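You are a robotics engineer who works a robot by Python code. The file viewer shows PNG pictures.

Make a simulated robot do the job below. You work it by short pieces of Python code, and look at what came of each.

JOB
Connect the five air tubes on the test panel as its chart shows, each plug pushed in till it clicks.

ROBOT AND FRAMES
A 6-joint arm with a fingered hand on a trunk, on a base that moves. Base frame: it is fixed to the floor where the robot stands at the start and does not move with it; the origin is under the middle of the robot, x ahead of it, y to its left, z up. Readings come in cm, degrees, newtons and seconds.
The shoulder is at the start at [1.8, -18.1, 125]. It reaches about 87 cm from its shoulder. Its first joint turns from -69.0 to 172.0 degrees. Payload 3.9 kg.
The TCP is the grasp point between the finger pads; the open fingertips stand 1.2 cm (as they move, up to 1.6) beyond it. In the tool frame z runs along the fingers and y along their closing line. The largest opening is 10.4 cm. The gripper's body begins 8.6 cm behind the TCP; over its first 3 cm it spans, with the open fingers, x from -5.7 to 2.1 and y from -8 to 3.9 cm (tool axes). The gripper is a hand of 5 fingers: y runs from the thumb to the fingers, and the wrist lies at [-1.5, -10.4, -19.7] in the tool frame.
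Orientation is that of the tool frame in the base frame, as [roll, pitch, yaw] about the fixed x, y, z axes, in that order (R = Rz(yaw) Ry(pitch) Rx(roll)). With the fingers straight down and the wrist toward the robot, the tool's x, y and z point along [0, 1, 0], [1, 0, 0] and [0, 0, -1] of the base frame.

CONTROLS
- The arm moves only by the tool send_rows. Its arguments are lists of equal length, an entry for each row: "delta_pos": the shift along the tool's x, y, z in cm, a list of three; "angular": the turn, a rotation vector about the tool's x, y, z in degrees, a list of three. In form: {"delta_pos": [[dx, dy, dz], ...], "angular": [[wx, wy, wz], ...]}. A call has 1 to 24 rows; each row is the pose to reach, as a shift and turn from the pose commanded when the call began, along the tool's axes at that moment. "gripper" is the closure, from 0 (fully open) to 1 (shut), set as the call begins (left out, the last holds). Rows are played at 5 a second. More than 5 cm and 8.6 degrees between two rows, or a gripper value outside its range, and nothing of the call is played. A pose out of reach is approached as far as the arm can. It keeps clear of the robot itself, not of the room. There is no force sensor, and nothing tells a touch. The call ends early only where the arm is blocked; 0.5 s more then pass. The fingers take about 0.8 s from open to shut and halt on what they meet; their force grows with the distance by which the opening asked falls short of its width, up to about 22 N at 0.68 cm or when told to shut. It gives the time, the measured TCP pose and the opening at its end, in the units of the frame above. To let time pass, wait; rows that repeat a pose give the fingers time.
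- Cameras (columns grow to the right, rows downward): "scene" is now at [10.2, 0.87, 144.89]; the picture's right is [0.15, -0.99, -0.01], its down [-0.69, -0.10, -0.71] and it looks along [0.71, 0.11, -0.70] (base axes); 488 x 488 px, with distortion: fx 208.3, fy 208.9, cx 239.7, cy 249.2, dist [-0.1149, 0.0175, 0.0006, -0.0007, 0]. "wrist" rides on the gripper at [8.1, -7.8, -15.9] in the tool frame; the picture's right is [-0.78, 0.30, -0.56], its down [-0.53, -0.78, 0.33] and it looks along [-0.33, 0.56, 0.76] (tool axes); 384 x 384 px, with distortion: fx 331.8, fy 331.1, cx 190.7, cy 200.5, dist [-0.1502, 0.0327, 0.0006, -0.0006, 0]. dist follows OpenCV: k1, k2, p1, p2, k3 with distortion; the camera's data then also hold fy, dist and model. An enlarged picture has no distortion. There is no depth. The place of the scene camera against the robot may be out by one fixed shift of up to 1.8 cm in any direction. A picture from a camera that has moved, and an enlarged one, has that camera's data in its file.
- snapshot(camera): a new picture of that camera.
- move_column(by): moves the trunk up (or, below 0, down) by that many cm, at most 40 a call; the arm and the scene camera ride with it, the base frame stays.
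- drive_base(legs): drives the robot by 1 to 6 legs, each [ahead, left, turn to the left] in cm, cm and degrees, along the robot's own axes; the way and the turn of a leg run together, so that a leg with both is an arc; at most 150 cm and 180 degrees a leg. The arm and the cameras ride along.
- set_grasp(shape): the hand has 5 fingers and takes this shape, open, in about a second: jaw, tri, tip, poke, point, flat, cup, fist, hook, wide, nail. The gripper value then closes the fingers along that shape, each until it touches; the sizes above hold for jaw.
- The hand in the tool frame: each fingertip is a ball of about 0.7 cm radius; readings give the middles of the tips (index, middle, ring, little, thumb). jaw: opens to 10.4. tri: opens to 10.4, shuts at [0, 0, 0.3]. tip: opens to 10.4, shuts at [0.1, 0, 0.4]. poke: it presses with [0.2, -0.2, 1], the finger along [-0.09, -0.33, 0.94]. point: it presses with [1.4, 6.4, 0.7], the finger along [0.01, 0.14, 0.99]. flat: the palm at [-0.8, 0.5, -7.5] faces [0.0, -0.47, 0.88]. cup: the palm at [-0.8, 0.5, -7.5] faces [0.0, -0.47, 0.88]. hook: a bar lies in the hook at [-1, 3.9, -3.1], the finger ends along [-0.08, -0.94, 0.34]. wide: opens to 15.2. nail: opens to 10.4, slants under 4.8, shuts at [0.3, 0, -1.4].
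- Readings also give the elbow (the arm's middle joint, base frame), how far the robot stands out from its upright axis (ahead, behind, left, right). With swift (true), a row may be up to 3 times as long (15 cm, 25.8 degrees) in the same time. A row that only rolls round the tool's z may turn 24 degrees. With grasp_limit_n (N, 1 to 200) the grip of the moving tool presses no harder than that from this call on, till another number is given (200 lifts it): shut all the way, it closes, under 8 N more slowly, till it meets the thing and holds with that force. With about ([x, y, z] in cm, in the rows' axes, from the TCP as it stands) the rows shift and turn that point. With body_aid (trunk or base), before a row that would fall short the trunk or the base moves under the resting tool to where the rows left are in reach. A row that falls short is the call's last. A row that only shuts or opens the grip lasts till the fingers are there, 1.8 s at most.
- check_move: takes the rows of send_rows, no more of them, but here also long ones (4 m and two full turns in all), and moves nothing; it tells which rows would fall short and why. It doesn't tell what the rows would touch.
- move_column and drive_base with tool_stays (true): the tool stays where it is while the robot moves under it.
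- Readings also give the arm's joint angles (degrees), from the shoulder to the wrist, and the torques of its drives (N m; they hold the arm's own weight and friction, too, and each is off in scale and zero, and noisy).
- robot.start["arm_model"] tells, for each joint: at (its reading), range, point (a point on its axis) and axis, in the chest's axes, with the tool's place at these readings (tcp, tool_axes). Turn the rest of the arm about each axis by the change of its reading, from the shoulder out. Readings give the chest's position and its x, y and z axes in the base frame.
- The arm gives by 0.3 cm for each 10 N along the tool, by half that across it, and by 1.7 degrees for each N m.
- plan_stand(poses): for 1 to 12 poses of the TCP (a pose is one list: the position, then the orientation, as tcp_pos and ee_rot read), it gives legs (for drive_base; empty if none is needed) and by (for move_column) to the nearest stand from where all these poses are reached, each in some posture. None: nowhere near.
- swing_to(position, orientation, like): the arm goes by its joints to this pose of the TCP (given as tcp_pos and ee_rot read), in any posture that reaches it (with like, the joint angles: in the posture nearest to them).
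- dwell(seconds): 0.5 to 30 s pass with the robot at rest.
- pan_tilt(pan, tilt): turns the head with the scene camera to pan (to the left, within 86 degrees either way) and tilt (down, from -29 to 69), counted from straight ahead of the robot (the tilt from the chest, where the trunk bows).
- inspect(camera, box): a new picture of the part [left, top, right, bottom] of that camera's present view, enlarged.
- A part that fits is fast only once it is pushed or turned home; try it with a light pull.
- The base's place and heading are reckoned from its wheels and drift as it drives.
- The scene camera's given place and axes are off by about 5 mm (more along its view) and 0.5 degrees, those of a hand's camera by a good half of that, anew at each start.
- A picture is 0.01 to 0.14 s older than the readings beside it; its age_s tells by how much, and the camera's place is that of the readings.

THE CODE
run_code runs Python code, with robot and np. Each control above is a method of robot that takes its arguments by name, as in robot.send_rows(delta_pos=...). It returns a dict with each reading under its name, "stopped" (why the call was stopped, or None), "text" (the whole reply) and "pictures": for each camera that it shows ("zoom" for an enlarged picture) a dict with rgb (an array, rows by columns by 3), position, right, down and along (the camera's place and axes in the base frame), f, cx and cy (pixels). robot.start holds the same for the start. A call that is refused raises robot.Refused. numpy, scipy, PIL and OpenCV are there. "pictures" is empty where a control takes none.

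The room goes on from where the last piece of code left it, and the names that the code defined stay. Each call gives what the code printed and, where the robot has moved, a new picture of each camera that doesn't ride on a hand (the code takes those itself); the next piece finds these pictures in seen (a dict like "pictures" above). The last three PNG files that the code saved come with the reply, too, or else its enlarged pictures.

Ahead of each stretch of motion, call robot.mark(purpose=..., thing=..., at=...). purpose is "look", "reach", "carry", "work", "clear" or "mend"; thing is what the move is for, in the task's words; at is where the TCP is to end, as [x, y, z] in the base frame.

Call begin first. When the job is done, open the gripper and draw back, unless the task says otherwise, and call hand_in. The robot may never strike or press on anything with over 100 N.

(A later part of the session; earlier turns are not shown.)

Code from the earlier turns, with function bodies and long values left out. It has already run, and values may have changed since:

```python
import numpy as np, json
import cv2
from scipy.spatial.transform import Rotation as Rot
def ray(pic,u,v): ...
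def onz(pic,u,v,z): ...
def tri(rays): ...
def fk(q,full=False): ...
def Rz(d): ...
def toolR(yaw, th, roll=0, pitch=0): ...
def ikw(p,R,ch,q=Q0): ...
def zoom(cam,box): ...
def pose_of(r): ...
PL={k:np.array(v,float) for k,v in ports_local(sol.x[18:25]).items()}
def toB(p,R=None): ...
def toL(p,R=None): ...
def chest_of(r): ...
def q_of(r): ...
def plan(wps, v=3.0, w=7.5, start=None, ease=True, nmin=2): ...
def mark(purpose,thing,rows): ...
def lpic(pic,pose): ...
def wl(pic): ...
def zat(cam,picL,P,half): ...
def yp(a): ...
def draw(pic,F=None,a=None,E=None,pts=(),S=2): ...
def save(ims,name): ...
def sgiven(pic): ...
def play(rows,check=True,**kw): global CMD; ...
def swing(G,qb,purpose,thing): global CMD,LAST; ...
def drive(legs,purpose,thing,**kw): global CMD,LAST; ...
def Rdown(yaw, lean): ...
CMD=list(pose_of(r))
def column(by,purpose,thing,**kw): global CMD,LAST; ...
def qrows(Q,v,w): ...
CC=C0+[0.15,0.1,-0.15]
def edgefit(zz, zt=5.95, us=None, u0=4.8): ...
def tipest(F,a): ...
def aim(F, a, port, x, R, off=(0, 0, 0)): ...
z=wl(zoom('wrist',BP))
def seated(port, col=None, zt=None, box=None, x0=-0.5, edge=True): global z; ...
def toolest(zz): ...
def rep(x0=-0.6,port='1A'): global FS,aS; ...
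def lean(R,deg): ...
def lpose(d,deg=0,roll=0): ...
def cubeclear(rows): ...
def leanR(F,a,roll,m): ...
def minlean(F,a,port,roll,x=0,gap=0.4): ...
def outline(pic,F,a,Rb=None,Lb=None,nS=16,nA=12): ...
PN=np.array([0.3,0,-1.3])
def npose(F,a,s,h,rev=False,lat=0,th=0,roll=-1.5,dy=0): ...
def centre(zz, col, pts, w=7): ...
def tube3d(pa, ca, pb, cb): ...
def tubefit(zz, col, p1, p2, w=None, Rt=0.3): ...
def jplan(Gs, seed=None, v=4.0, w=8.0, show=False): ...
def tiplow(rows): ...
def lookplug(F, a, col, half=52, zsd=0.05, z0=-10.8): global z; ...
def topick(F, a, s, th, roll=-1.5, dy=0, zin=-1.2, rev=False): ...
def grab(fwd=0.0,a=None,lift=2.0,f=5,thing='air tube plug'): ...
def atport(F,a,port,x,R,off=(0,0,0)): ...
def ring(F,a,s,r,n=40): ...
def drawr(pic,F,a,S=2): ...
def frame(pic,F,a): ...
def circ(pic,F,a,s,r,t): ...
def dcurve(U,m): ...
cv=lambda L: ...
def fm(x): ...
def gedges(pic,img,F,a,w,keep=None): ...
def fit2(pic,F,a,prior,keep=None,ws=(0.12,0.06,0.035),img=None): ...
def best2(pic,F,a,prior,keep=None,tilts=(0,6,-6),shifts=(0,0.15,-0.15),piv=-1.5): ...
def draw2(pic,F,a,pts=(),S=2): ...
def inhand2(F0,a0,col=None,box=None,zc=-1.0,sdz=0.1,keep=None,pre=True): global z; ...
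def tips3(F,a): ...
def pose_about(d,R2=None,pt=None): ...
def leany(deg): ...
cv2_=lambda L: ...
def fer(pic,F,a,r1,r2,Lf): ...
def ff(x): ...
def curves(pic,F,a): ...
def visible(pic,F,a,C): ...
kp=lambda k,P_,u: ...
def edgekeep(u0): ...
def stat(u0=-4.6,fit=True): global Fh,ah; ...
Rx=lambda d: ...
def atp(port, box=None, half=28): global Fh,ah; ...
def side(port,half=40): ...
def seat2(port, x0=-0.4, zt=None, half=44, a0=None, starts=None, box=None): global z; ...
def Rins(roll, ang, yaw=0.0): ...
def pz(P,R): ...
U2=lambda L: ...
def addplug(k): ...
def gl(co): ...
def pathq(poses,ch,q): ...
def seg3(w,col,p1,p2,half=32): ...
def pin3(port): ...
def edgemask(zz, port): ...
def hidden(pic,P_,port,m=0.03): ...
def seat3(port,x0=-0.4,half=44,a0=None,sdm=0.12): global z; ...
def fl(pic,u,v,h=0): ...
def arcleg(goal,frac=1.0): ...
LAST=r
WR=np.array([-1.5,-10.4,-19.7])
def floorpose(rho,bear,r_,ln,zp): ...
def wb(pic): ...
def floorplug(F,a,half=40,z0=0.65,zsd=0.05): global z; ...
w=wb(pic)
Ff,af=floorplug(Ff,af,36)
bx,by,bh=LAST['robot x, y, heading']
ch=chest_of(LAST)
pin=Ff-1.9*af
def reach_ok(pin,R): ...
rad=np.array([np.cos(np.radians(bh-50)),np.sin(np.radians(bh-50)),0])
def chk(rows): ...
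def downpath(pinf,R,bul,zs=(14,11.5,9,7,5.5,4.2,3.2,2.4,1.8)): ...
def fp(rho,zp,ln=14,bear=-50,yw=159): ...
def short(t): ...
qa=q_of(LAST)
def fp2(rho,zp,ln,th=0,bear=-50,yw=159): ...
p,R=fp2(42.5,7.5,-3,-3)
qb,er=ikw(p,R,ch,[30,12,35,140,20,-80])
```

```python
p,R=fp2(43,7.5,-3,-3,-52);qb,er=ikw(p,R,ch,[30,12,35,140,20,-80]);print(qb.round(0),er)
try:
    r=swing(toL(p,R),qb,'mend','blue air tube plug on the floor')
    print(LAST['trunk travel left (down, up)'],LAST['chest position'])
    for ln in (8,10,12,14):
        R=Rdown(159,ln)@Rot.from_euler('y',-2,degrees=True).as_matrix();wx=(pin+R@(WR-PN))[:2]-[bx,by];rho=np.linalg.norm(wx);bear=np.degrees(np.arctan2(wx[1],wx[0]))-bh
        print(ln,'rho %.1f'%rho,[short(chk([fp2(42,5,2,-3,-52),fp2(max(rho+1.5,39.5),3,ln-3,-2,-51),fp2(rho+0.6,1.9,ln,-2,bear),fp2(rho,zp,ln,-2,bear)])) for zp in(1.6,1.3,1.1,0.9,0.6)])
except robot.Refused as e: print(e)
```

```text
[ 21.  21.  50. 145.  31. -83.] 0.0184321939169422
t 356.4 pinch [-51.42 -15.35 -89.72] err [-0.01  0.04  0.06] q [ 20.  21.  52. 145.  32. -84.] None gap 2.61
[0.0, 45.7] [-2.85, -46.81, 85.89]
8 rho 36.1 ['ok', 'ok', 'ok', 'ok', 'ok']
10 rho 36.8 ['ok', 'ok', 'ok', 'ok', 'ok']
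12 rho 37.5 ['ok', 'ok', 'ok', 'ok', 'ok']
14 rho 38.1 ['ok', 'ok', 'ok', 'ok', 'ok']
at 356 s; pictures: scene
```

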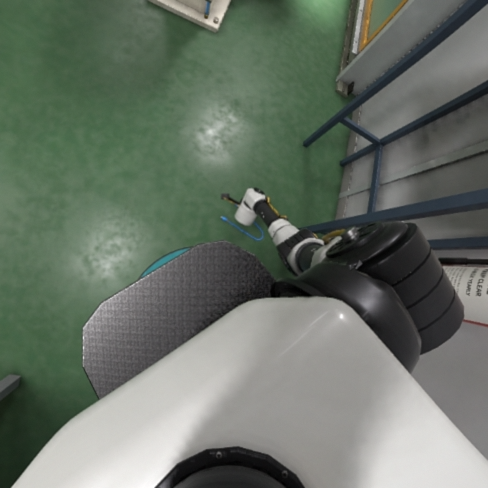

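```python
for ln in (2,4,6,8,10):
    R=Rdown(159,ln)@Rot.from_euler('y',-2,degrees=True).as_matrix();wx=(pin+R@(WR-PN))[:2]-[bx,by];rho=np.linalg.norm(wx);bear=np.degrees(np.arctan2(wx[1],wx[0]))-bh
    print(ln,'rho %.1f'%rho,[short(chk([fp2(41,5,1,-3,-52),fp2(rho+1.5,3,ln-1,-2,-51),fp2(rho+0.4,1.9,ln,-2,bear),fp2(rho,zp,ln,-2,bear)])) for zp in(1.3,1.0,0.7,0.4,0.0,-0.5)])
print(chk([fp2(41,5,1,-3,-52),fp2(rho+1.5,3,ln-1,-2,-51),fp2(rho+0.4,1.9,ln,-2,bear),fp2(rho,0.9,ln,-2,bear)]))
```

```text
2 rho 34.1 ['ok', 'ok', '4: stretched 0.5', '4: stretched 0.8', '4: stretched 1.2', '4: stretched 1.8']
4 rho 34.8 ['ok', 'ok', '4: stretched 0.3', '4: stretched 0.6', '4: stretched 1.1', '4: stretched 1.6']
6 rho 35.4 ['ok', 'ok', 'ok', '4: stretched 0.5', '4: stretched 0.9', '4: stretched 1.4']
8 rho 36.1 ['ok', 'ok', 'ok', '4: stretched 0.4', '4: stretched 0.8', '4: stretched 1.3']
10 rho 36.8 ['ok', 'ok', 'ok', '4: stretched 0.3', '4: stretched 0.8', '4: stretched 1.3']
every row is in reach
at 356 s; pictures: scene
```

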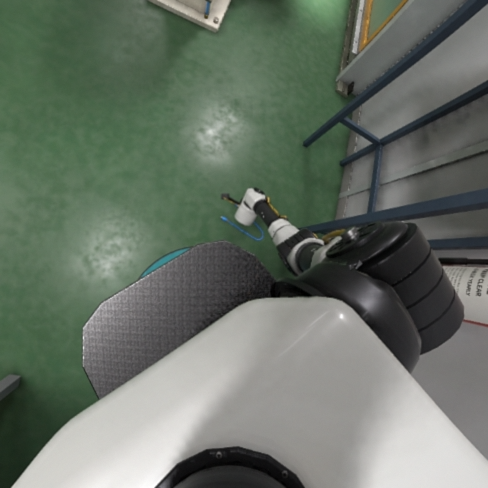

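```python
def planB(wps,**kw): return plan([toL(*G) for G in wps],**kw)
RF=Rdown(160,6)@Rot.from_euler('y',-2,degrees=True).as_matrix()
Gh=(np.r_[pin[:2],3.0]+0.3*rad-RF@PN,RF);rows=planB([Gh],v=2.2,w=4);print(chk(rows))
if chk(rows).startswith('every'):
    mark('mend','blue air tube plug on the floor',rows);r=play(rows+[rows[-1]],check=False,gripper=0.78)
    Ff,af=floorplug(Ff,af,48);save([z['im']],'z.png');print(LAST['tcp_pos'],(pose_of(LAST)[0]+pose_of(LAST)[1]@PN).round(2),[LAST['fingertips'][i] for i in(0,4)])
```

```text
every row is in reach
t 358.2 pinch [-56.03 -24.94 -94.31] err [-0.06  0.19 -0.05] [ 0.  -0.2 -0.2] gap 2.24 q [ 22.  12.  44. 142.  28. -84.] stopped None
plug [  7.97 -11.35   0.65] [162.1   1.7] score 98/115 | tool F [ 2.54 -0.29  1.03] [ 0.997 -0.045 -0.064] at pinch [ 0.3  -0.19  1.17] pinch by cam [ 10.16 -11.6    3.02]
[10.27, -11.86, 1.67] [  9.99 -11.61   2.95] [[0.19, 1.87, -1.23], [0.22, -2.01, -1.52]]
at 358 s; pictures: scene, z.png
```

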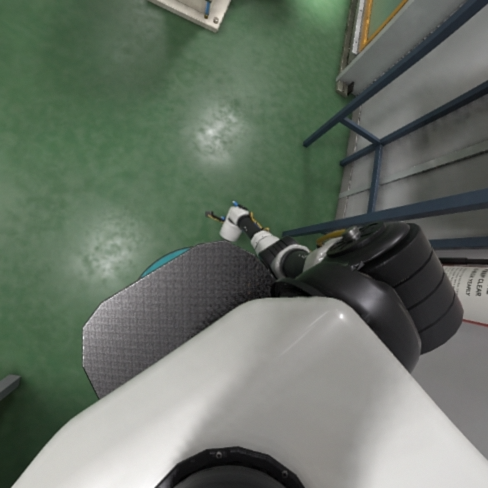

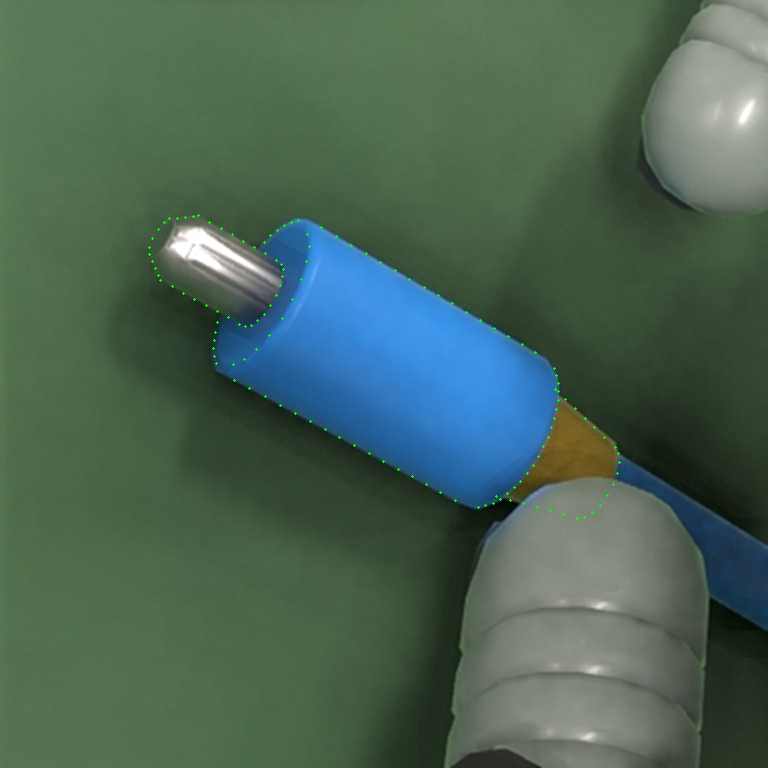

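```python
def tmove(d,R2=None):
    p,R=CMD;R2=R if R2 is None else R2;return p+R@(np.array(d,float)+PN)-R2@PN,R2
RF2=Rdown(160,6.5)@Rot.from_euler('y',0,degrees=True).as_matrix()
rows=[tmove([0.2,-0.05,0.8],RF),tmove([0.38,-0.1,1.6],RF2),tmove([0.42,-0.12,2.1],RF2)];print(chk(rows),(rows[-1][0]+RF2@PN).round(2));r=play(rows+[rows[-1]],check=False)
Ff,af=floorplug(Ff,af,48);save([z['im']],'z.png');print((pose_of(LAST)[0]+pose_of(LAST)[1]@PN).round(2),[LAST['fingertips'][i] for i in(0,4)])
```

```text
every row is in reach [  9.6  -12.01   0.91]
t 359.4 pinch [-56.45 -25.32 -96.34] err [-0.05  0.04  0.01] [0.  0.1 0. ] gap 2.27 q [ 31.  10.  26. 124.  20. -65.] stopped None
plug [  8.08 -11.43   0.65] [162.3   1.9] score 110/128 | tool F [ 2.13  0.07 -0.99] [ 0.999 -0.045 -0.028] at pinch [ 0.3   0.15 -0.94] pinch by cam [  9.78 -12.09   0.97]
[  9.55 -11.96   0.92] [[0.19, 1.87, -1.23], [0.22, -2.01, -1.52]]
at 359 s; pictures: scene, z.png
```

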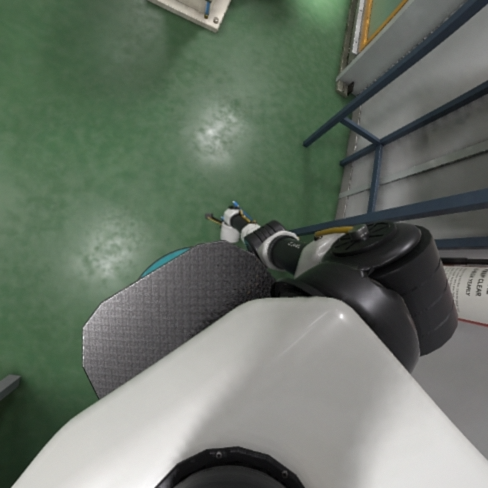

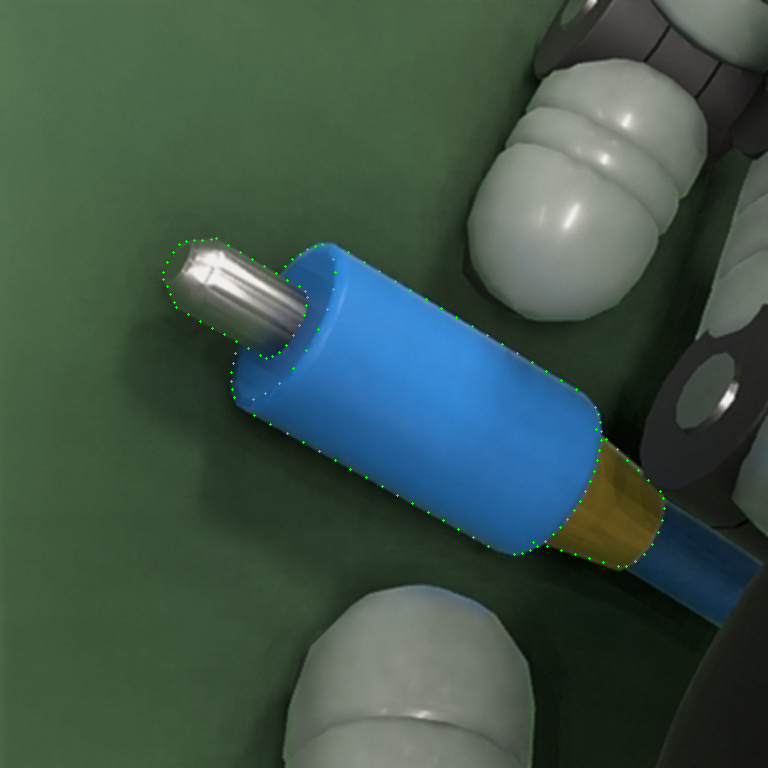

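```python
G=tmove([-0.05,0.2,0.17]);print(chk([G]));r=play([G]*2,check=False)
r=play([CMD]*4,check=False,gripper=1.0,grasp_limit_n=7);print([LAST['fingertips'][i] for i in(0,4)])
p,R=CMD;rows=[(p+[0,0,dz]+rad*dr,R) for dz,dr in((0.5,0),(1.2,0.1),(2.0,0.3))];print(chk(rows));r=play(rows,check=False)
F,a=inhand2(np.array([2.2,-0.2,-1.05]),np.array([0.999,-0.045,-0.05]));save([z['im']],'z.png');print([LAST['fingertips'][i] for i in(0,4)])
```

```text
every row is in reach
t 360.1 pinch [-56.19 -25.1  -96.35] err [0.11 0.11 0.19] [ 0.1  0.1 -0. ] gap 2.33 q [ 35.  10.  19. 113.  19. -55.] stopped None
t 361.9 pinch [-56.2  -25.15 -96.37] err [0.1  0.05 0.17] [0.  0.1 0. ] gap 0.84 q [ 35.  10.  19. 114.  19. -55.] stopped None
[[0.41, 1.07, -1.38], [0.26, -1.37, -1.59]]
every row is in reach
t 362.9 pinch [-56.3  -24.84 -94.55] err [-0.03  0.07 -0.01] [ 0.1 -0.  -0. ] gap 0.81 q [ 22.  13.  43. 142.  25. -82.] stopped None
hand F [ 2.22 -0.24 -1.05] [ 0.999 -0.032 -0.031] score 81 zc -1.00 | tip by cam [-58.95 -24.49 -94.53] by tcp [-59.09 -24.35 -94.74] by cmd [-59.06 -24.42 -94.73] [165.8   2.1]
[[0.41, 1.07, -1.38], [0.26, -1.37, -1.59]]
at 363 s; pictures: scene, z.png
```

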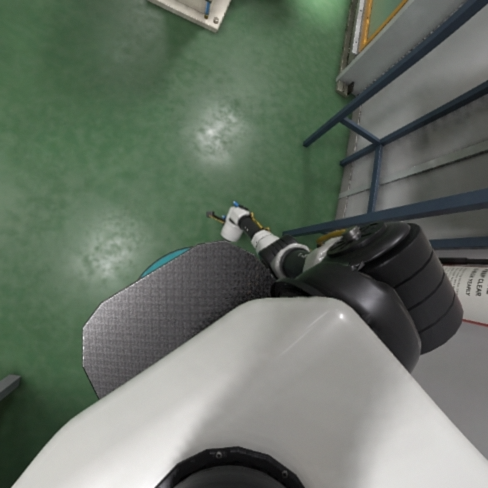

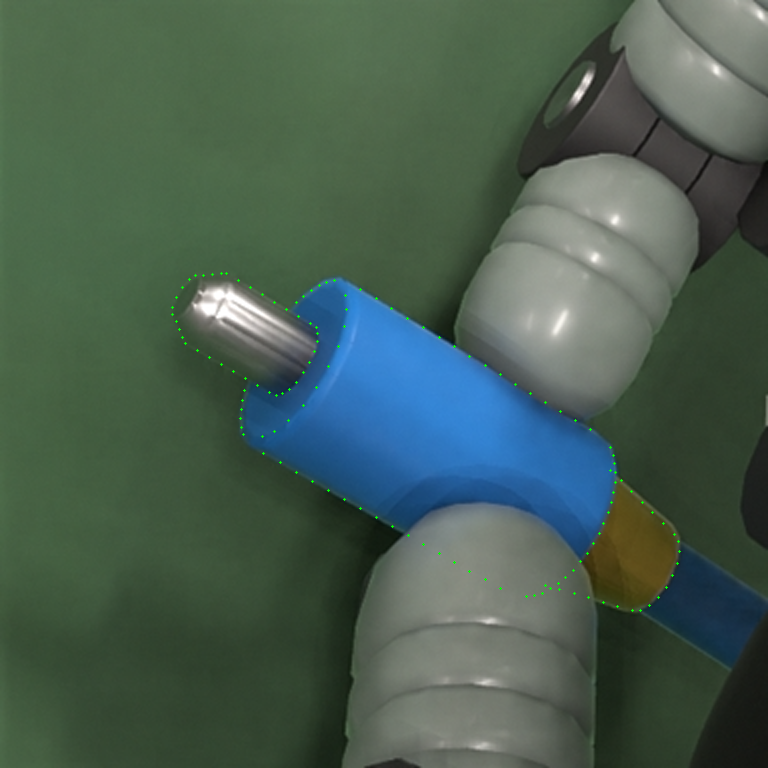

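```python
ch=chest_of(LAST);qa=q_of(LAST)
def body(P): return np.array([bx,by,0])+Rz(bh)@np.array(P,float)
def showpath(qa,qb,n=9):
    for s_ in np.linspace(0,1,n):
        pp,RR,pts,axs=fk(qa+(qb-qa)*s_,True);f_=lambda v:Rz(-bh)@(ch[1]@v+ch[0]-[bx,by,0]);Rb=Rz(-bh)@ch[1]@RR
        print('  ',f_(pp+RR@PN).round(0),'wrist',f_(pts[4]).round(0),'cam',f_(pp+RR@CC).round(0),'elbow',f_(pts[2]).round(0),'heading,pitch',np.round(yp(Rb[:,0])),'y up %.0f'%np.degrees(np.arcsin(Rb[2,1])))
for P_,yw,th in (([52,-40,42],0,60),([56,-36,42],10,65),([48,-46,40],-15,60)):
    R=Rz(bh)@toolR(yw,th,0);p=body(P_)-R@PN
    for sd in ([15,15,80,-30,-30,80],[15,15,80,60,-30,0],[15,15,80,60,30,0]):
        qb,er=ikw(p,R,ch,sd);print(P_,yw,th,qb.round(0),round(er,2))
p,R=fp2(43,7.5,-3,-3,-52);print([chk([(CMD[0]+[0,0,2]+1.5*rad,Rdown(160,1)),(CMD[0]+[0,0,4]+4*rad,Rdown(160,-2))])])
```

```text
[52, -40, 42] 0 60 [  8.  18. 100. -53. -43. 156.] 0.0
[52, -40, 42] 0 60 [  8.  18. 100. -53. -43. 156.] 0.0
[52, -40, 42] 0 60 [  7.  38. 116. 150.  59. -31.] 0.0
[56, -36, 42] 10 65 [ 12.  16.  94. -61. -30. 161.] 0.01
[56, -36, 42] 10 65 [ 12.  16.  94. -61. -30. 161.] 0.01
[56, -36, 42] 10 65 [ 11.  33. 112. 148.  44. -35.] 0.0
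[48, -46, 40] -15 60 [  7.  21.  95. -54. -54. 168.] 0.0
[48, -46, 40] -15 60 [  7.  21.  95. -54. -54. 168.] 0.01
[48, -46, 40] -15 60 [  6.  39. 112. 148.  69. -20.] 0.0
['every row is in reach']
at 363 s; pictures: scene
```

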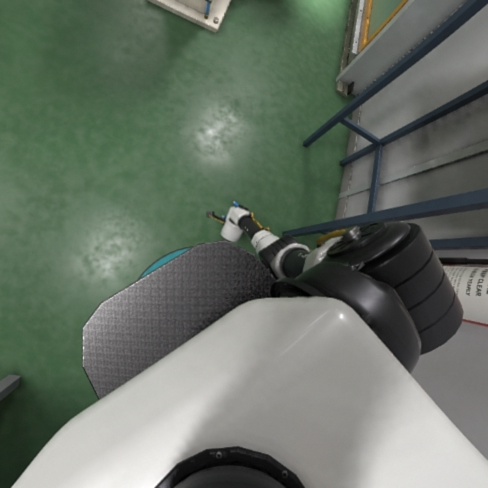

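```python
G0=(CMD[0]+[0,0,6]+6*rad,Rdown(160,-4)@Rot.from_euler('y',8,degrees=True).as_matrix());print(yp(G0[1][:,0]));q0,er=ikw(*G0,ch,qa);print(q0.round(0),er)
for P_,yw,th,rl in (([50,-36,40],25,55,10),([52,-36,44],15,60,20)):
    R=Rz(bh)@toolR(yw,th,rl);p=body(P_)-R@PN;qb,er=ikw(p,R,ch,[15,15,80,-30,-30,80]);print(P_,qb.round(0),round(er,2),body(P_).round(0));showpath(q0,qb)
print('table corner in body',Rz(-bh)@(toB(np.array([-25.4,-23.4,-11.4]))-[bx,by,0]))
```

```text
[160.562   7.98 ]
[ 13.  17.  62. 136.  28. -71.] 0.003151674434150596
[50, -36, 40] [ -1.  28. 107. -20. -26. 129.] 0.01 [-2.  6. 40.]
   [ 33. -38.   9.] wrist [ 23. -30.  26.] cam [ 34. -27.  25.] elbow [  8. -28.  53.] heading,pitch [29.  8.] y up 4
   [ 38. -39.  13.] wrist [ 24. -32.  27.] cam [ 34. -29.  29.] elbow [  7. -29.  54.] heading,pitch [34. 23.] y up 10
   [ 42. -38.  17.] wrist [ 25. -35.  29.] cam [ 34. -30.  33.] elbow [  6. -29.  54.] heading,pitch [40. 36.] y up 10
   [ 44. -37.  21.] wrist [ 26. -37.  32.] cam [ 34. -32.  37.] elbow [  5. -30.  55.] heading,pitch [44. 46.] y up 7
   [ 46. -36.  25.] wrist [ 27. -38.  35.] cam [ 35. -34.  41.] elbow [  4. -31.  55.] heading,pitch [43. 52.] y up 1
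   [ 47. -35.  28.] wrist [ 29. -39.  38.] cam [ 37. -35.  45.] elbow [  4. -32.  56.] heading,pitch [37. 53.] y up -5
   [ 48. -35.  31.] wrist [ 30. -38.  43.] cam [ 39. -35.  48.] elbow [  3. -32.  56.] heading,pitch [28. 52.] y up -10
   [ 49. -35.  35.] wrist [ 31. -37.  47.] cam [ 40. -35.  52.] elbow [  2. -33.  57.] heading,pitch [20. 51.] y up -11
   [ 50. -36.  40.] wrist [ 32. -35.  51.] cam [ 40. -34.  57.] elbow [  2. -34.  58.] heading,pitch [11. 54.] y up -10
[52, -36, 44] [  2.  27. 115. -14. -39. 138.] 0.0 [-3.  7. 44.]
   [ 33. -38.   9.] wrist [ 23. -30.  26.] cam [ 34. -27.  25.] elbow [  8. -28.  53.] heading,pitch [29.  8.] y up 4
   [ 39. -38.  14.] wrist [ 25. -32.  27.] cam [ 34. -28.  30.] elbow [  7. -29.  54.] heading,pitch [34. 26.] y up 9
   [ 44. -37.  19.] wrist [ 26. -34.  30.] cam [ 35. -30.  34.] elbow [  6. -29.  54.] heading,pitch [40. 41.] y up 7
   [ 47. -34.  23.] wrist [ 28. -36.  33.] cam [ 36. -32.  39.] elbow [  6. -30.  54.] heading,pitch [41. 52.] y up 2
   [ 48. -33.  27.] wrist [ 30. -37.  36.] cam [ 37. -34.  43.] elbow [  5. -31.  55.] heading,pitch [35. 57.] y up -6
   [ 49. -32.  30.] wrist [ 32. -37.  40.] cam [ 40. -35.  47.] elbow [  5. -31.  55.] heading,pitch [23. 56.] y up -13
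   [ 50. -32.  34.] wrist [ 33. -37.  45.] cam [ 42. -35.  51.] elbow [  4. -32.  56.] heading,pitch [12. 52.] y up -19
   [ 51. -34.  38.] wrist [ 34. -35.  50.] cam [ 43. -36.  56.] elbow [  4. -33.  56.] heading,pitch [-0. 50.] y up -21
   [ 52. -36.  44.] wrist [ 34. -33.  55.] cam [ 42. -36.  61.] elbow [  3. -33.  57.] heading,pitch [-16.  54.] y up -20
table corner in body [  8.398 -55.932  85.916]
at 363 s; pictures: none, as the robot has not moved
```

```python
rows=planB([G0],v=2.5,w=4);t=chk(rows);print(t);assert t.startswith('every')
mark('carry','blue air tube',rows);r=play(rows,check=False,gripper=1.0,grasp_limit_n=9)
R=Rz(bh)@toolR(25,55,10);p=body([50,-36,40])-R@PN;qb,er=ikw(p,R,ch,[15,15,80,-30,-30,80])
r=swing(toL(p,R),qb,'carry','blue air tube')
F,a=inhand2(F,a);w=robot.snapshot(camera='wrist')['pictures']['wrist'];save([draw(wl(w)),z['im']],'z.png')
```

```text
every row is in reach
t 364.4 pinch [-55.6  -19.27 -88.59] err [ 0.05 -0.08 -0.08] [-0.3  0.1  0.2] gap 0.75 q [ 12.  17.  64. 137.  29. -72.] stopped None
Traceback (most recent call last):
  File "code264", line 4, in <module>
    r=swing(toL(p,R),qb,'carry','blue air tube')
  File "code50", line 5, in swing
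    r=robot.swing_to(position=pB.round(2).tolist(),orientation=eul(RB),like=like(qb));LAST=r;CMD=[pB,RB]
Refused: it found no way there; nothing moved
at 364 s; pictures: scene
```

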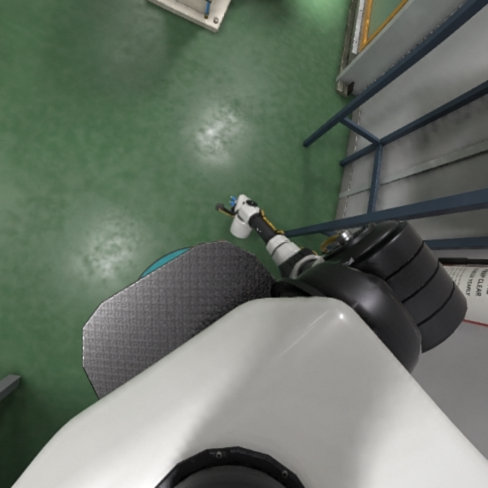

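```python
print(chk([(p,R)]));qa=q_of(LAST)
Q=qa+np.linspace(0,1,400)[:,None]*(qb-qa);rows,Qs=qrows(Q,3.0,6.0);print(len(rows),chk(rows[:24]))
# staying in the present wrist posture
Wl=[(body([40,-39,15])-Rz(bh)@toolR(29,25,4)@PN,Rz(bh)@toolR(29,25,4)),(body([48,-38,27])-Rz(bh)@toolR(27,45,0)@PN,Rz(bh)@toolR(27,45,0)),(body([52,-37,40])-Rz(bh)@toolR(20,58,0)@PN,Rz(bh)@toolR(20,58,0))]
rows2=planB(Wl,v=3,w=6);q=qa
for G in rows2: q,er=ikw(*G,ch,q);print(q.round(0),round(er,2))
print(chk(rows2))
```

```text
would fall short: row 1 (row 1: joint 4 at its end (1 is at the shoulder); short by 19.5 cm and 27.0 degrees; another posture of the arm reaches the last pose; with body_aid the robot looks for a place from which the rows are in reach)
16 would fall short: row 11, 12, 13, 14, 15, 16 (row 11: the arm can't take that pose from this posture; short by 3.0 cm and 6.0 degrees; another posture of the arm reaches the last pose; with body_aid the robot looks for a place from which the rows are in reach)
[ 12.  19.  64. 143.  26. -74.] 0.0
[ 12.  23.  66. 155.  22. -79.] 0.0
[ 12.  26.  67. 164.  18. -84.] 1.08
[ 11.  29.  68. 164.  15. -87.] 4.85
[ 10.  31.  72. 164.  14. -86.] 5.95
[  9.  32.  76. 164.  14. -79.] 4.49
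[  8.  33.  81. 164.  15. -69.] 1.91
[  7.  34.  86. 163.  18. -61.] 0.0
[  6.  35.  91. 158.  21. -54.] 0.0
[  5.  37.  96. 156.  24. -49.] 0.0
[  4.  39. 101. 156.  28. -44.] 0.0
[  4.  41. 106. 156.  32. -40.] 0.0
[  3.  43. 110. 155.  36. -36.] 0.0
[  3.  44. 112. 155.  38. -35.] 0.0
would fall short: row 4, 5, 6 (row 4: joint 4 at its end (1 is at the shoulder); short by 2.2 cm and 4.0 degrees; another posture of the arm reaches the last pose; with body_aid the robot looks for a place from which the rows are in reach)
at 364 s; pictures: scene
```

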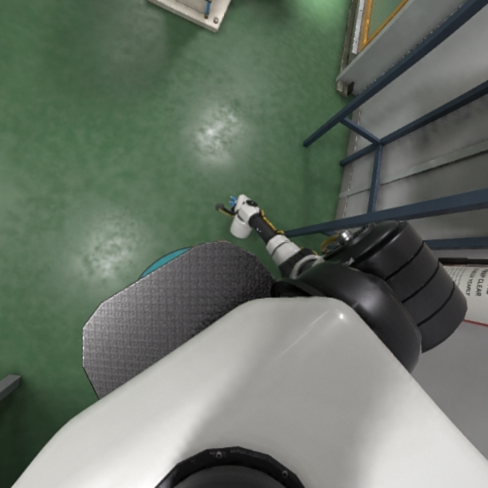

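```python
qm=qa+0.4*(qb-qa);qm[4]=14;showpath(qa,qm,4);showpath(qm,qb,6)
Q=qa+np.linspace(0,1,400)[:,None]*(qm-qa);rows,Qs=qrows(Q,3.0,6.0);t=chk(rows);print(t)
if t.startswith('every'):
    r=play(rows,check=False)
    try: r=swing(toL(p,R),qb,'carry','blue air tube')
    except robot.Refused as e: print(e)
F,a=inhand2(F,a);w=robot.snapshot(camera='wrist')['pictures']['wrist'];save([draw(wl(w)),z['im']],'z.png')
```

```text
[ 33. -38.   9.] wrist [ 23. -29.  26.] cam [ 34. -26.  25.] elbow [  7. -28.  53.] heading,pitch [30.  8.] y up 4
   [ 38. -40.  14.] wrist [ 24. -32.  28.] cam [ 34. -29.  29.] elbow [  6. -29.  54.] heading,pitch [33. 23.] y up 11
   [ 42. -40.  19.] wrist [ 25. -35.  29.] cam [ 34. -31.  34.] elbow [  6. -30.  54.] heading,pitch [40. 37.] y up 13
   [ 46. -39.  24.] wrist [ 26. -37.  32.] cam [ 34. -33.  38.] elbow [  5. -30.  55.] heading,pitch [46. 48.] y up 11
   [ 46. -39.  24.] wrist [ 26. -37.  32.] cam [ 34. -33.  38.] elbow [  5. -30.  55.] heading,pitch [46. 48.] y up 11
   [ 47. -36.  27.] wrist [ 28. -38.  35.] cam [ 35. -34.  42.] elbow [  4. -31.  55.] heading,pitch [47. 55.] y up 5
   [ 48. -35.  30.] wrist [ 29. -38.  39.] cam [ 37. -35.  46.] elbow [  3. -32.  56.] heading,pitch [39. 56.] y up -2
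   [ 49. -34.  33.] wrist [ 30. -38.  43.] cam [ 39. -35.  49.] elbow [  3. -32.  56.] heading,pitch [29. 54.] y up -8
   [ 49. -35.  36.] wrist [ 31. -37.  47.] cam [ 40. -35.  53.] elbow [  2. -33.  57.] heading,pitch [20. 52.] y up -11
   [ 50. -36.  40.] wrist [ 32. -35.  51.] cam [ 40. -34.  57.] elbow [  2. -34.  58.] heading,pitch [11. 54.] y up -10
every row is in reach
t 366.7 pinch [-63.92  -9.58 -73.38] err [ 0.08  0.03 -0.04] [-0.2  0.  -0.3] gap 0.73 q [ 6. 22. 83. 81. 14.  2.] stopped None
it found no way there; nothing moved
hand F [ 2.24 -0.28 -1.1 ] [ 0.996 -0.058 -0.07 ] score 82 zc -0.98 | tip by cam [-65.78 -10.07 -71.42] by tcp [-65.97  -9.9  -71.41] by cmd [-66.05  -9.94 -71.37] [-172.2   50.9]
at 367 s; pictures: scene, z.png
```

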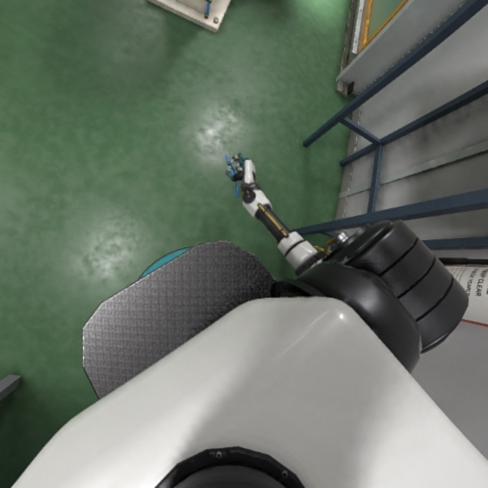

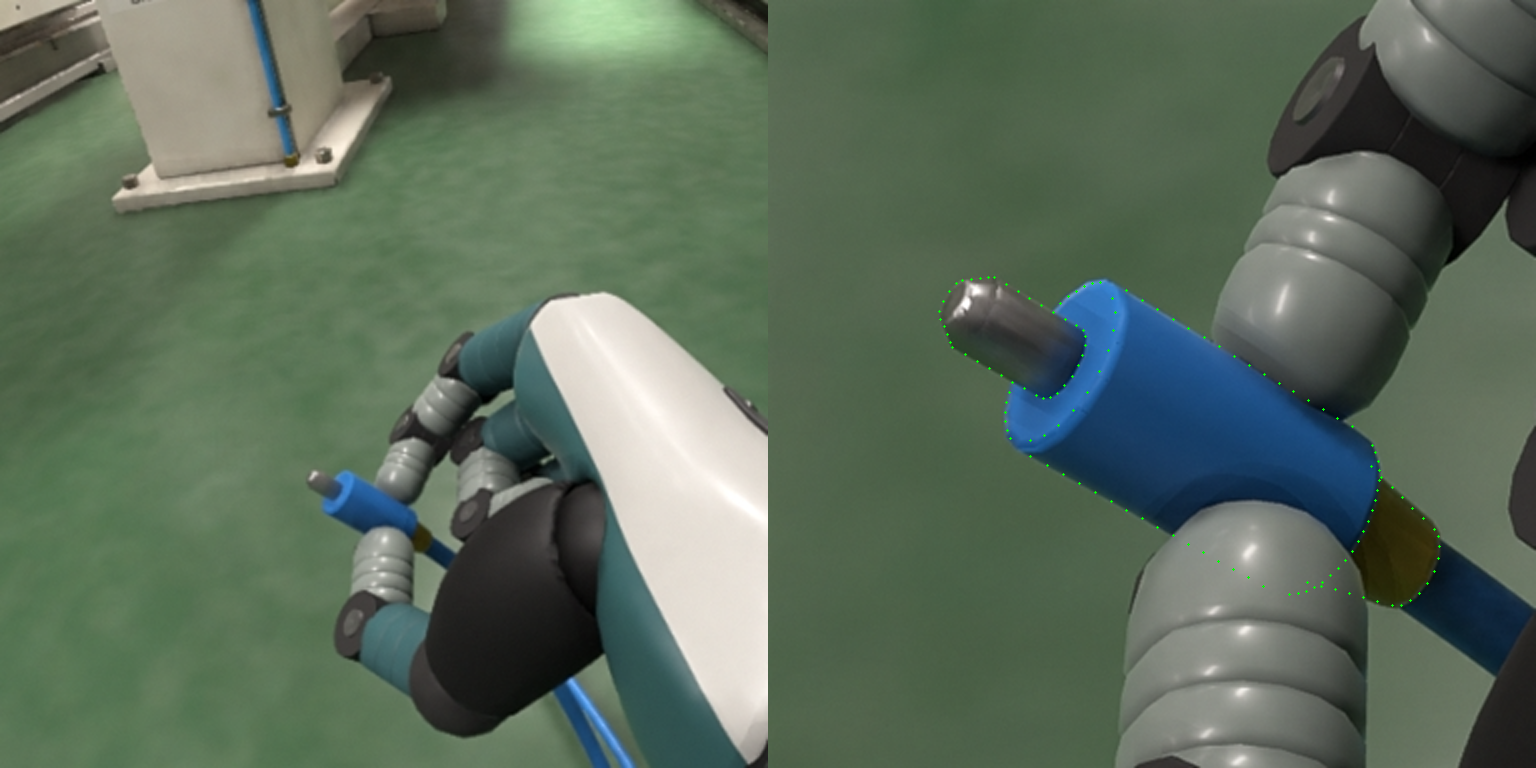

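```python
def relrows(Q,v=3.0,w=6.0):
    # rows along a joint path, taken relative to the present command so that the model's offset drops out
    ch=chest_of(LAST);p0,R0=fk(Q[0]);p0=ch[1]@p0+ch[0];R0=ch[1]@R0;dR=R0.T@CMD[1];dp=R0.T@(CMD[0]-p0);P_=[];R_=[]
    for q in Q: p,R=fk(q);p=ch[1]@p+ch[0];R=ch[1]@R;P_.append(p+R@dp);R_.append(R@dR)
    P_=np.array(P_);rr=Rot.from_matrix(np.array(R_))
    c_=np.r_[0,np.cumsum(np.maximum.reduce([np.linalg.norm(np.diff(P_,axis=0),axis=1)/v,np.degrees((rr[1:]*rr[:-1].inv()).magnitude())/w,np.abs(np.diff(Q,axis=0)).max(1)/14]))]
    n_=int(np.ceil(c_[-1]+1));wt=np.ones(n_);wt[0]=.5;wt[-1]=.5;u=np.cumsum(wt)/wt.sum()*c_[-1];idx=np.clip(np.round(np.interp(u,c_,np.arange(len(c_)))).astype(int),0,len(Q)-1)
    return [(P_[i],R_[i]) for i in idx],Q[idx]
ch=chest_of(LAST);qa=q_of(LAST);print(qa)
qx=qa.copy();qx[4]=-14;qx[2]+=6
qc=np.array([2,28,110,-20,-28,122.])
showpath(qa,qx,3);showpath(qx,qc,6)
Q=np.r_[qa+np.linspace(0,1,150)[:,None]*(qx-qa),qx+np.linspace(0,1,300)[1:,None]*(qc-qx)];rows,Qs=relrows(Q);print(len(rows),chk(rows))
```

```text
[ 6.5 22.2 82.8 81.2 13.8  2.3]
   [ 46. -38.  24.] wrist [ 26. -36.  33.] cam [ 34. -32.  39.] elbow [  5. -31.  55.] heading,pitch [46. 48.] y up 11
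   [ 46. -33.  24.] wrist [ 27. -36.  34.] cam [ 35. -31.  40.] elbow [  5. -31.  55.] heading,pitch [48. 50.] y up 3
   [ 45. -28.  24.] wrist [ 28. -35.  35.] cam [ 35. -30.  41.] elbow [  5. -31.  55.] heading,pitch [51. 52.] y up -4
   [ 45. -28.  24.] wrist [ 28. -35.  35.] cam [ 35. -30.  41.] elbow [  5. -31.  55.] heading,pitch [51. 52.] y up -4
   [ 46. -29.  26.] wrist [ 30. -37.  38.] cam [ 37. -31.  43.] elbow [  4. -31.  55.] heading,pitch [46. 50.] y up -7
   [ 47. -31.  29.] wrist [ 31. -38.  41.] cam [ 39. -33.  47.] elbow [  4. -32.  56.] heading,pitch [40. 48.] y up -10
   [ 49. -33.  33.] wrist [ 33. -37.  45.] cam [ 41. -33.  50.] elbow [  4. -33.  56.] heading,pitch [34. 47.] y up -10
   [ 51. -35.  37.] wrist [ 33. -36.  49.] cam [ 42. -33.  55.] elbow [  3. -33.  57.] heading,pitch [28. 49.] y up -7
   [ 52. -35.  43.] wrist [ 34. -34.  53.] cam [ 42. -33.  59.] elbow [  3. -34.  57.] heading,pitch [25. 54.] y up -3
15 every row is in reach
at 367 s; pictures: scene
```

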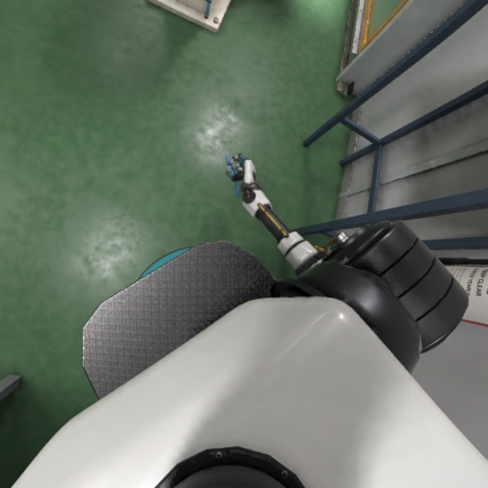

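```python
mark('carry','blue air tube',rows);r=play(rows,check=False)
r=column(35.5,'carry','blue air tube');print(r['stopped'],r['ee_rot'])
F,a=inhand2(F,a);w=robot.snapshot(camera='wrist')['pictures']['wrist'];save([draw(wl(w)),z['im']],'z.png')
```

```text
t 370.5 pinch [-70.99  -6.88 -54.32] err [0.06 0.2  0.09] [-0.  -0.   0.3] gap 0.69 q [  2.  29. 110. -20. -28. 123.] stopped None
t 375.7 [-4.42, 7.61, 77.33] [-35.5, 10.2] [ -0.  15.  83.  -9. -23.  97.] gap 0.69
None [-175.0, -54.4, 156.2]
hand F [ 2.31 -0.27 -1.21] [ 0.994 -0.009 -0.109] score 84 zc -1.01 | tip by cam [-72.47  -6.63 -16.61] by tcp [-72.49  -6.6  -16.56] by cmd [-72.49  -6.6  -16.56] [159.8  60.5]
at 376 s; pictures: scene, z.png
```

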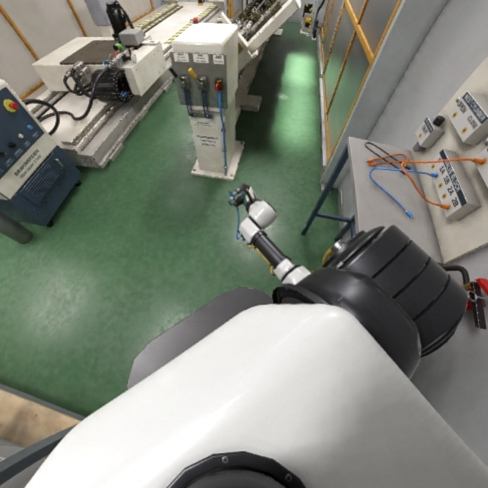

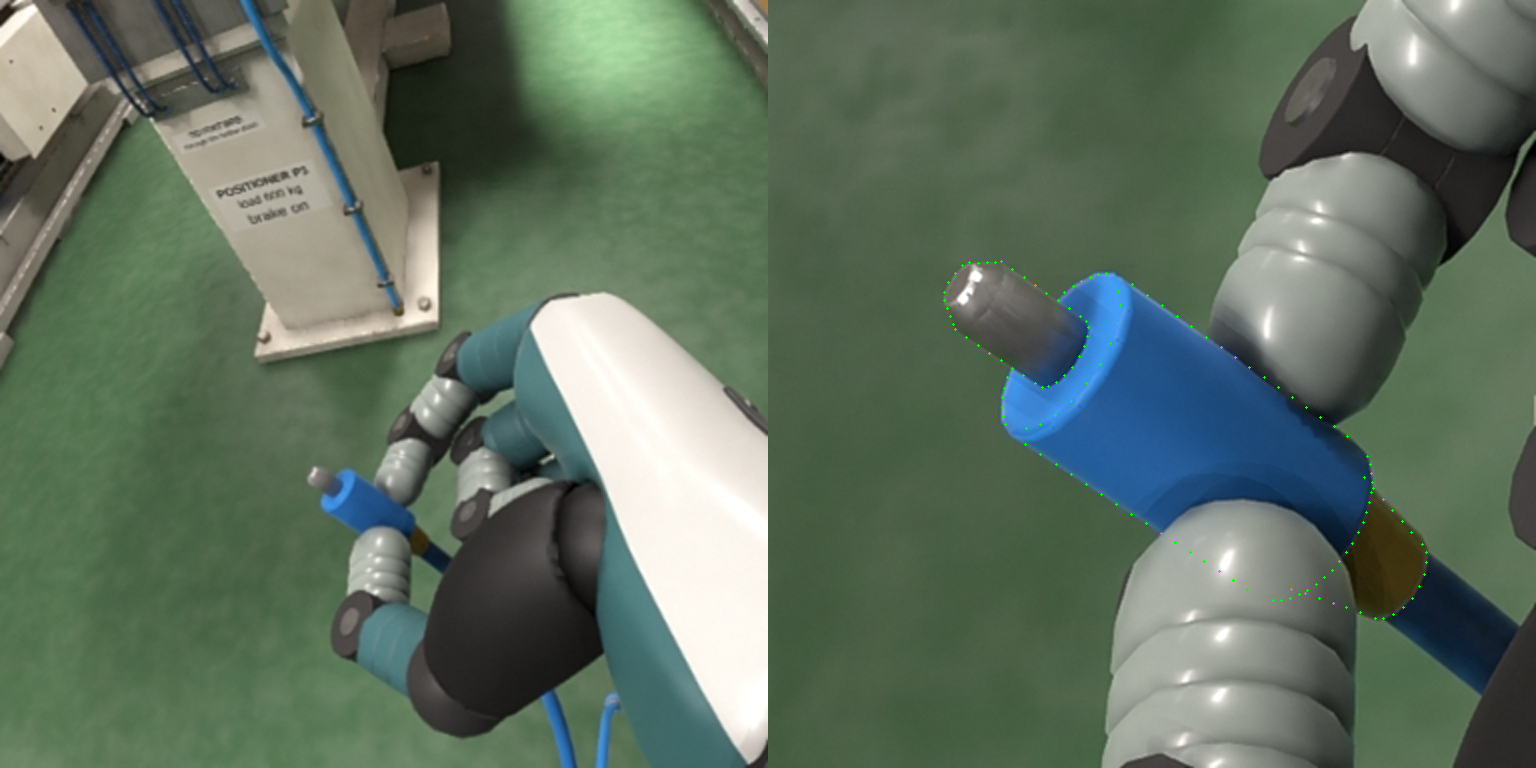

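```python
zs=zoom('scene',[205,175,285,255]);zw=zoom('wrist',[256,300,340,384]);save([cv2.resize(zs['rgb'],None,fx=1.6,fy=1.6,interpolation=cv2.INTER_CUBIC),cv2.resize(zw['rgb'],None,fx=2,fy=2,interpolation=cv2.INTER_CUBIC)],'z.png');print(zs['position'],LAST['tcp_pos'])
```

```text
[  3.38 -47.29 142.14] [-4.42, 7.61, 77.33]
at 376 s; pictures: z.png
```

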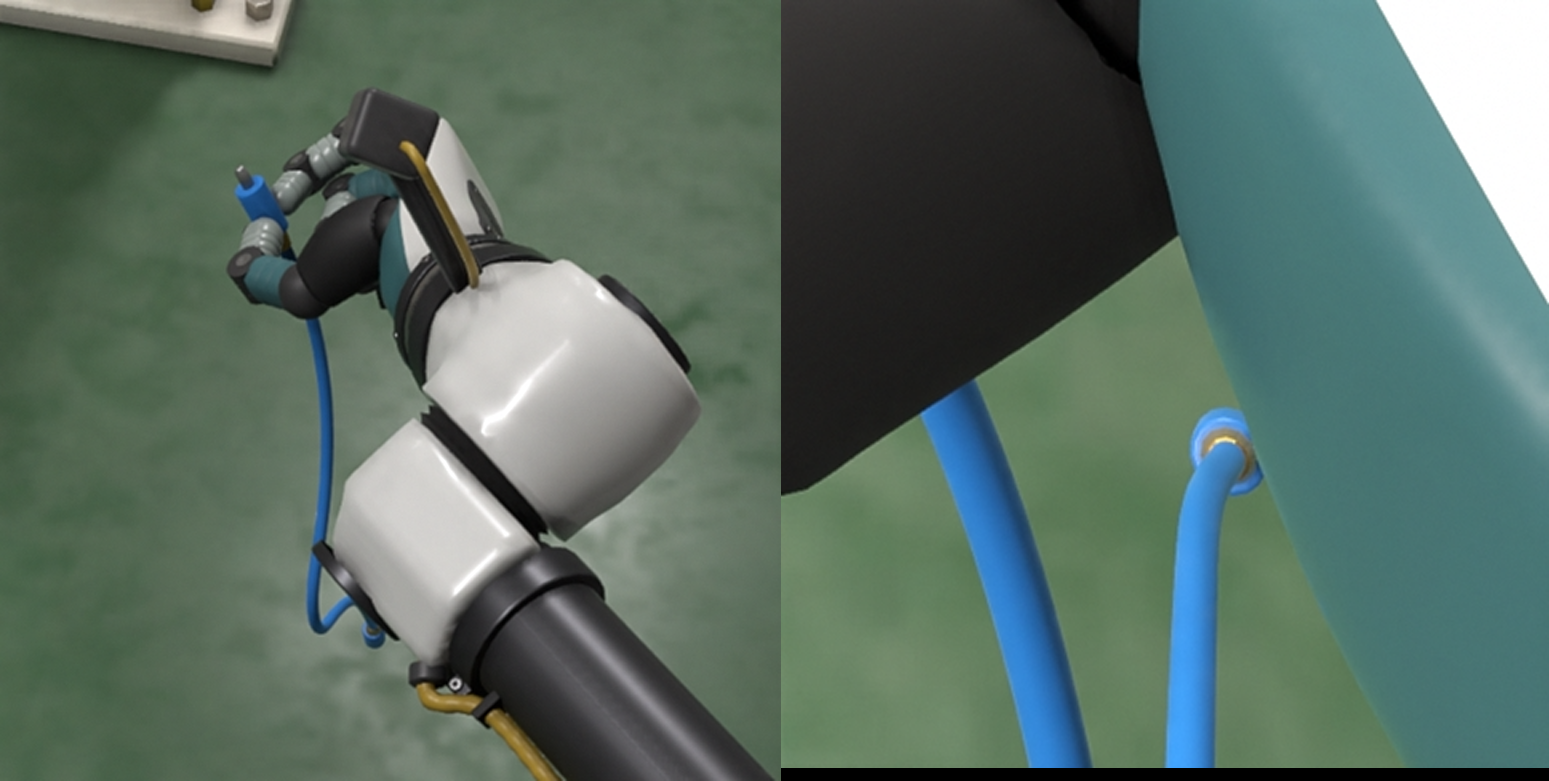

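```python
zwb=wb(zw);P2=tri([ray(zs,372/1.6,632/1.6),ray(zwb,(1226-781)/2,450/2)]);print(P2);p_,R_=pose_of(LAST);P2=np.array(P2[0] if isinstance(P2,tuple) else P2);print('rel pinch',(P2-(p_+R_@PN)).round(1),'hand-heading frame',(Rz(-156)@(P2-(p_+R_@PN))).round(1))
o,d=ray(zs,318/1.6,630/1.6)
for t in (85,90,95,100,105): X=o+t*d;print(t,(Rz(-156)@(X-(p_+R_@PN))).round(1),np.linalg.norm(X-(p_+R_@PN)).round(1),np.linalg.norm(X-P2).round(1))
```

```text
(array([ 1.058,  9.296, 41.165]), [np.float64(0.28763079533080943), np.float64(0.2876307953308099)])
rel pinch [  4.6   1.9 -37.2] hand-heading frame [ -3.4  -3.7 -37.2]
85 [ -7.9  11.  -10.3] 17.1 30.9
90 [ -6.7   8.9 -14.7] 18.4 25.9
95 [ -5.5   6.8 -19.1] 21.0 21.0
100 [ -4.3   4.7 -23.4] 24.3 16.1
105 [ -3.    2.5 -27.8] 28.1 11.3
at 376 s; pictures: none, as the robot has not moved
```

```python
goal=(-20,47,-4.5);x,y,h=LAST['robot x, y, heading'];hb=Rz(-h)@(p_+R_@PN-[x,y,0]);leg=arcleg(goal);print(leg,hb)
def along(leg,s,start):
    x,y,h=start;th=np.radians(leg[2]*s);V=np.array([[np.sin(th),-(1-np.cos(th))],[1-np.cos(th),np.sin(th)]])/th if abs(th)>1e-6 else np.eye(2);d=Rz(h)[:2,:2]@V@np.array(leg[:2])*s;return x+d[0],y+d[1],h+leg[2]*s
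for s_ in np.linspace(0,1,9):
    X=along(leg,s_,(x,y,h));print(np.round(X),(Rz(X[2])@hb+[X[0],X[1],0]).round(0))
sp=robot.snapshot(camera='scene')['pictures']['scene'];print('pedestal',onz(sp,192,173,0).round(0),onz(sp,236,179,0).round(0),'machine',onz(sp,40,225,0).round(0),onz(sp,95,166,0).round(0))
```

```text
[103.39499723991175, 86.15120030970887, -135.6] [ 52.305 -35.755  78.328]
[  4. -56. 131.] [-4.  7. 78.]
[-12. -50. 114.] [-1. 12. 78.]
[-26. -41.  97.] [ 3. 15. 78.]
[-36. -28.  80.] [ 8. 18. 78.]
[-43. -12.  63.] [13. 18. 78.]
[-44.   4.  46.] [18. 18. 78.]
[-40.  21.  29.] [23. 15. 78.]
[-32.  35.  12.] [27. 12. 78.]
[-20.  47.  -4.] [29.  7. 78.]
pedestal [-56.  99.   0.] [-13.  96.   0.] machine [-183.   27.    0.] [-161.  102.    0.]
at 376 s; pictures: none, as the robot has not moved
```

```python
r=drive([leg],'carry','blue air tube');r=robot.pan_tilt(pan=-25,tilt=45);LAST=r
F,a=inhand2(F,a);s=robot.snapshot(camera='scene')['pictures']['scene'];L0=lpic(s,sgiven(s));zz=zat('scene',L0,np.array([-8.,5,0]),60);zl=lpic(zz,sgiven(s));save([draw(zl,pts=list(PL.values())),z['im']],'z.png')
```

```text
t 382.6 [-19.06, 46.39, -6.9] None gap 0.66
hand F [ 2.33 -0.21 -1.15] [ 0.994 -0.    -0.111] score 82 zc -0.95 | tip by cam [-37.28  -5.99 -16.5 ] by tcp [-37.16  -5.72 -16.57] by cmd [-37.15  -5.76 -16.5 ] [21.3 60.4]
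at 385 s; pictures: scene, z.png
```

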